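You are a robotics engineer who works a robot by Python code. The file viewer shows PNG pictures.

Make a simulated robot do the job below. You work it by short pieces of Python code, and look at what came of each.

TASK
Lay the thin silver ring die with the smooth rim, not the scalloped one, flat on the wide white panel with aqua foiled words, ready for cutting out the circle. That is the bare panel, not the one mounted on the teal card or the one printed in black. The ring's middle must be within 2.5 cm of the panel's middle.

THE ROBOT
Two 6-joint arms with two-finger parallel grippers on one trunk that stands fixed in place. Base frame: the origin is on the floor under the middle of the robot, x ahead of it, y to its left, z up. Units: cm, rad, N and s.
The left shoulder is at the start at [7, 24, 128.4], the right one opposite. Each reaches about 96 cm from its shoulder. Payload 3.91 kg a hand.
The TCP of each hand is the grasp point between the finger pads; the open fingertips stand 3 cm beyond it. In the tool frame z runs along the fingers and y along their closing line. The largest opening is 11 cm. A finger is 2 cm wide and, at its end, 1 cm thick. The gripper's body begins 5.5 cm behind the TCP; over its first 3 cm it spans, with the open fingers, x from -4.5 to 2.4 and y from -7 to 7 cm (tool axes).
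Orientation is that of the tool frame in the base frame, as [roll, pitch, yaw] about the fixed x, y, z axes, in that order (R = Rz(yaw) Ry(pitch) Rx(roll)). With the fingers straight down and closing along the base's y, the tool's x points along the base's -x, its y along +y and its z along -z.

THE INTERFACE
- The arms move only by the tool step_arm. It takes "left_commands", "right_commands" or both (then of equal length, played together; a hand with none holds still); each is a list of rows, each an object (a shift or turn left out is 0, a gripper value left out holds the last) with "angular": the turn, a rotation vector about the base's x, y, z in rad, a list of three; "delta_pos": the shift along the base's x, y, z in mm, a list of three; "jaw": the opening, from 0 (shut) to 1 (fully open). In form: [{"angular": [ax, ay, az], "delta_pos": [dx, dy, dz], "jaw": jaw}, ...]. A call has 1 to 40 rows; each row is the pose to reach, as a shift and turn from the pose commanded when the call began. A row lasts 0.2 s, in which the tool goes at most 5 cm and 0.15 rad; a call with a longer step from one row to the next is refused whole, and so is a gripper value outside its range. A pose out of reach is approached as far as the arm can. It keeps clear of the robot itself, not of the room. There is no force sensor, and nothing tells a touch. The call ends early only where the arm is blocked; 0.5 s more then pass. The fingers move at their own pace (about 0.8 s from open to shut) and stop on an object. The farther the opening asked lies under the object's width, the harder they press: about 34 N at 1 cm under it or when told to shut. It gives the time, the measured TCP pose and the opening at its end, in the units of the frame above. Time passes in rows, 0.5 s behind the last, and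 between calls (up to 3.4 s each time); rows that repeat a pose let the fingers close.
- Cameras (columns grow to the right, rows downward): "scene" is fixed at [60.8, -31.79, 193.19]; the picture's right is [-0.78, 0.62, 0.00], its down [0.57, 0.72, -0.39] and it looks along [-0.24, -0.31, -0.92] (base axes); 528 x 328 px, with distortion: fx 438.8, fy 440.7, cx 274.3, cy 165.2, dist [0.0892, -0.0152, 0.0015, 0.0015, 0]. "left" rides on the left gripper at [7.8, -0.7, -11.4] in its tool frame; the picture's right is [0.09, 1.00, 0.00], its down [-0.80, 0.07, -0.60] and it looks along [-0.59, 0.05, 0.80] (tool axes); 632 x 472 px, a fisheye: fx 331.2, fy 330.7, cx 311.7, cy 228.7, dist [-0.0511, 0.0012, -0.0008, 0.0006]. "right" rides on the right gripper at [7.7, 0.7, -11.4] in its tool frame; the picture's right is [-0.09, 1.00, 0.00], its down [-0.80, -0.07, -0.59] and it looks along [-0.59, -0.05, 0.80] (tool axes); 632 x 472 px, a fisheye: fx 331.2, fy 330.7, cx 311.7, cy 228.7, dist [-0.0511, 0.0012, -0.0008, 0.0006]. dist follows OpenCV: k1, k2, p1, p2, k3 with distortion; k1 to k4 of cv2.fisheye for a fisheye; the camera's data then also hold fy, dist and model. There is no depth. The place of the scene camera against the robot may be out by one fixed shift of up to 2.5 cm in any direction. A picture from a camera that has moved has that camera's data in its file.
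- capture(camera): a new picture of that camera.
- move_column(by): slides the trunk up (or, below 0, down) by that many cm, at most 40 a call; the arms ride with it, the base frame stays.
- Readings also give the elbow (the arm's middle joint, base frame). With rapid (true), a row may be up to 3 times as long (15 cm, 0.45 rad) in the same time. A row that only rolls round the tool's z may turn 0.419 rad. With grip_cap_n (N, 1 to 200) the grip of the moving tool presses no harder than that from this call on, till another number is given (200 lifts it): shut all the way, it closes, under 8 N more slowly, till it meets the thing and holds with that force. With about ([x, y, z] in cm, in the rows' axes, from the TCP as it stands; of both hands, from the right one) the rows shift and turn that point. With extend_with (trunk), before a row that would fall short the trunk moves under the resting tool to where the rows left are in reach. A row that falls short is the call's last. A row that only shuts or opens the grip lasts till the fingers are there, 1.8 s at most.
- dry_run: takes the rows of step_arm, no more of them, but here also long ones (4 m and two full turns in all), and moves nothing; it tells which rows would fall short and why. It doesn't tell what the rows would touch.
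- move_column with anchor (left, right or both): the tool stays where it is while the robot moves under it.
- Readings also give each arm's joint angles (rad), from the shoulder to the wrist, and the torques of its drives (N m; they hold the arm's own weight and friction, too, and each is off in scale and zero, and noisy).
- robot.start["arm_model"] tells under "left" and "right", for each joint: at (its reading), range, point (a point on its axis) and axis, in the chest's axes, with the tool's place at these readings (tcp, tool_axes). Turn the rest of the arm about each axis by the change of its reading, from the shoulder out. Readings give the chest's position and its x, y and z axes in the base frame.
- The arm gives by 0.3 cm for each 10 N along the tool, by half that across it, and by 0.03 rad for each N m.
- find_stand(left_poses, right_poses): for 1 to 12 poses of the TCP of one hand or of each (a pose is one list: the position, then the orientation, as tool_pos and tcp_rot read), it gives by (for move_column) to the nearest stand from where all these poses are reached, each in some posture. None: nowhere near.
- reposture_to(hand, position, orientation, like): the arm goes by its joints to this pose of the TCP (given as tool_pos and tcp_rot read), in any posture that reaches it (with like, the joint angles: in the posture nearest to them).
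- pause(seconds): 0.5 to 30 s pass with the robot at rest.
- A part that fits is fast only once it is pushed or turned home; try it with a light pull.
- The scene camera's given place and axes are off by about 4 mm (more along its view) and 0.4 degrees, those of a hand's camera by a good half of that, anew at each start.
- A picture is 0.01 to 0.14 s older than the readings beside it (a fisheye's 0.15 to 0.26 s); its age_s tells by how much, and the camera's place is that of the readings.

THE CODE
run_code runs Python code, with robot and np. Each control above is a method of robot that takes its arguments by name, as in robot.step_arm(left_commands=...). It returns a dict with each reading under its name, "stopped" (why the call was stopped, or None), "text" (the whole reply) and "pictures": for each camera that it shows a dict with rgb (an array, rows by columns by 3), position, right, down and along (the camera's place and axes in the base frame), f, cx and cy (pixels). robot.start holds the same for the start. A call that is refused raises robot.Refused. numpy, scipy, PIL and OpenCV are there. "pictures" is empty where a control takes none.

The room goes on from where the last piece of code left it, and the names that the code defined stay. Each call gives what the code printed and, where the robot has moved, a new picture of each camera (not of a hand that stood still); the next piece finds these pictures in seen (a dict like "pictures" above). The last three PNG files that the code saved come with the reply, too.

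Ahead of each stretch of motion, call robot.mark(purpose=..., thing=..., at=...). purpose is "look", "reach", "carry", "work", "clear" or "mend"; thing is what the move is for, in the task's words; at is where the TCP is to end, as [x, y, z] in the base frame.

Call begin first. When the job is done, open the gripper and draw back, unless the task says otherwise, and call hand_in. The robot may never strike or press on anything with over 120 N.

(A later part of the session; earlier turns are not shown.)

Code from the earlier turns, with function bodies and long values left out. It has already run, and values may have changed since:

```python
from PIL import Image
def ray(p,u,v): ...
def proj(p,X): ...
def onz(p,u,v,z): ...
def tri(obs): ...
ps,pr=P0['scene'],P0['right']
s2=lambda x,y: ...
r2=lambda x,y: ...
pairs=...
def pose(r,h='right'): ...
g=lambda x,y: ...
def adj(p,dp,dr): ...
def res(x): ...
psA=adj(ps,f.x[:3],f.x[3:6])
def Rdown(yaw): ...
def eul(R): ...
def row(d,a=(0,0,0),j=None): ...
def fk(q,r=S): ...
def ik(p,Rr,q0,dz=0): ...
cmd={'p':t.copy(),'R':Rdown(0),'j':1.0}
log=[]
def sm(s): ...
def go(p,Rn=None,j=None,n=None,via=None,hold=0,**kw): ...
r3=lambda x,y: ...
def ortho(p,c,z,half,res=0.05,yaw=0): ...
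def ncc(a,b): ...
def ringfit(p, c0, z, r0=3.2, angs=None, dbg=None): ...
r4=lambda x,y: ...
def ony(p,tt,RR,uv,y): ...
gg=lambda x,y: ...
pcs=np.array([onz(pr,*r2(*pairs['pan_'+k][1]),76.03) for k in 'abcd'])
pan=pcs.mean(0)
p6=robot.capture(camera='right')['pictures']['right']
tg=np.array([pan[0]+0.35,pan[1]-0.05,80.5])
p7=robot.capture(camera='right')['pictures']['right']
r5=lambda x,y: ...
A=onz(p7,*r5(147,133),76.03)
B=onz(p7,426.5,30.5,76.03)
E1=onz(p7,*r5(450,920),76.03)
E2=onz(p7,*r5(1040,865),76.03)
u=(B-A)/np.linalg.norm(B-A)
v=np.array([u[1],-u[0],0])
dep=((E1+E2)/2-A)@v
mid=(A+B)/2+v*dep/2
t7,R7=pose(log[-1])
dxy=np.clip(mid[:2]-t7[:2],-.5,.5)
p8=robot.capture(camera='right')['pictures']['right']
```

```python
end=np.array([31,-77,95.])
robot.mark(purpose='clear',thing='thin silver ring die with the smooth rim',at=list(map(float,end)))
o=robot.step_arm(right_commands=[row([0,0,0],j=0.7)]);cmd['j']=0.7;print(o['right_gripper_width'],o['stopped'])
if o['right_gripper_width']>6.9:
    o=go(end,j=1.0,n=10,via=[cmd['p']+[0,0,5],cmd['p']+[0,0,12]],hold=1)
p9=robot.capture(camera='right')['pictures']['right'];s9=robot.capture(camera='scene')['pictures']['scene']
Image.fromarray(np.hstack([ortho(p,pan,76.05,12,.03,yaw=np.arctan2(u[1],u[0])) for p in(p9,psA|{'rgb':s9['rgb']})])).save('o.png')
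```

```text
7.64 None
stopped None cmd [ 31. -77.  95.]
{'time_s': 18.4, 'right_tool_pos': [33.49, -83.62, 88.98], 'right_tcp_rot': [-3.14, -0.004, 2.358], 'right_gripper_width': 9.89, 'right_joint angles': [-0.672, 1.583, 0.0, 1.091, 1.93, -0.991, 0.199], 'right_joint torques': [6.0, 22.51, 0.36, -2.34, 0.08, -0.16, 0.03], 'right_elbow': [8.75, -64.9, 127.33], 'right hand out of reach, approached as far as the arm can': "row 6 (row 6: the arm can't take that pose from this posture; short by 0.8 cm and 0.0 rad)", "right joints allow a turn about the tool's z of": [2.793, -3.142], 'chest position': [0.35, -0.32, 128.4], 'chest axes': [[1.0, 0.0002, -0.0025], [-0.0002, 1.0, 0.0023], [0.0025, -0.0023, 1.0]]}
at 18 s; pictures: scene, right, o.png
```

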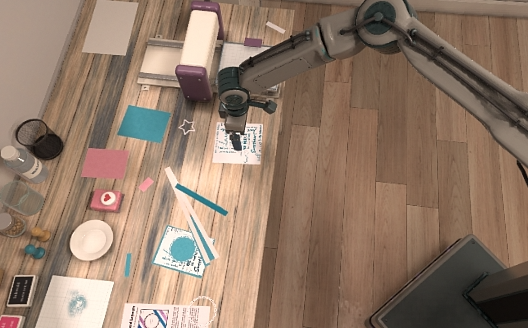

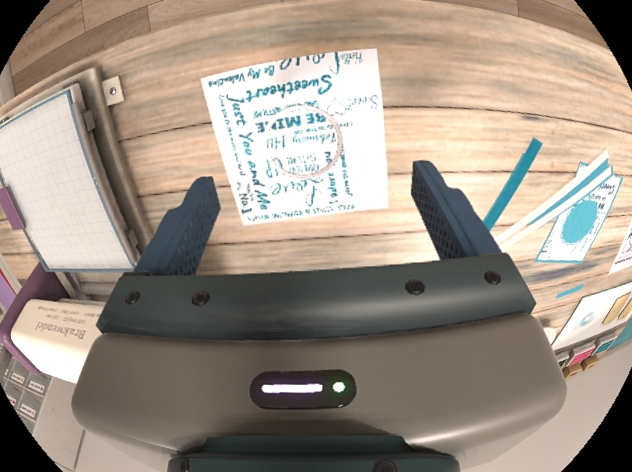

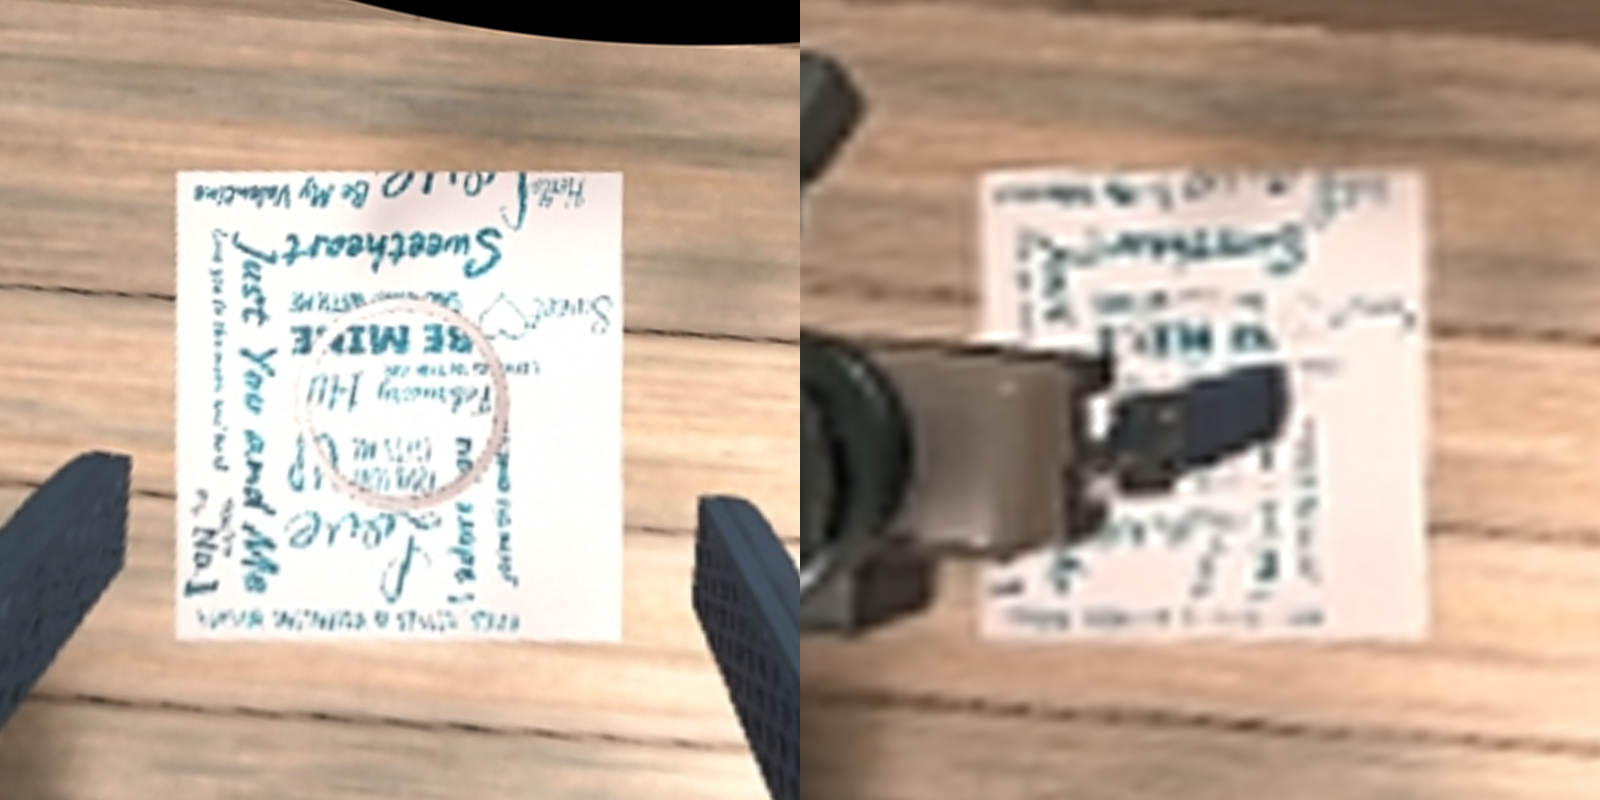

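Request:
hand_in()

```text
Handed in.
```

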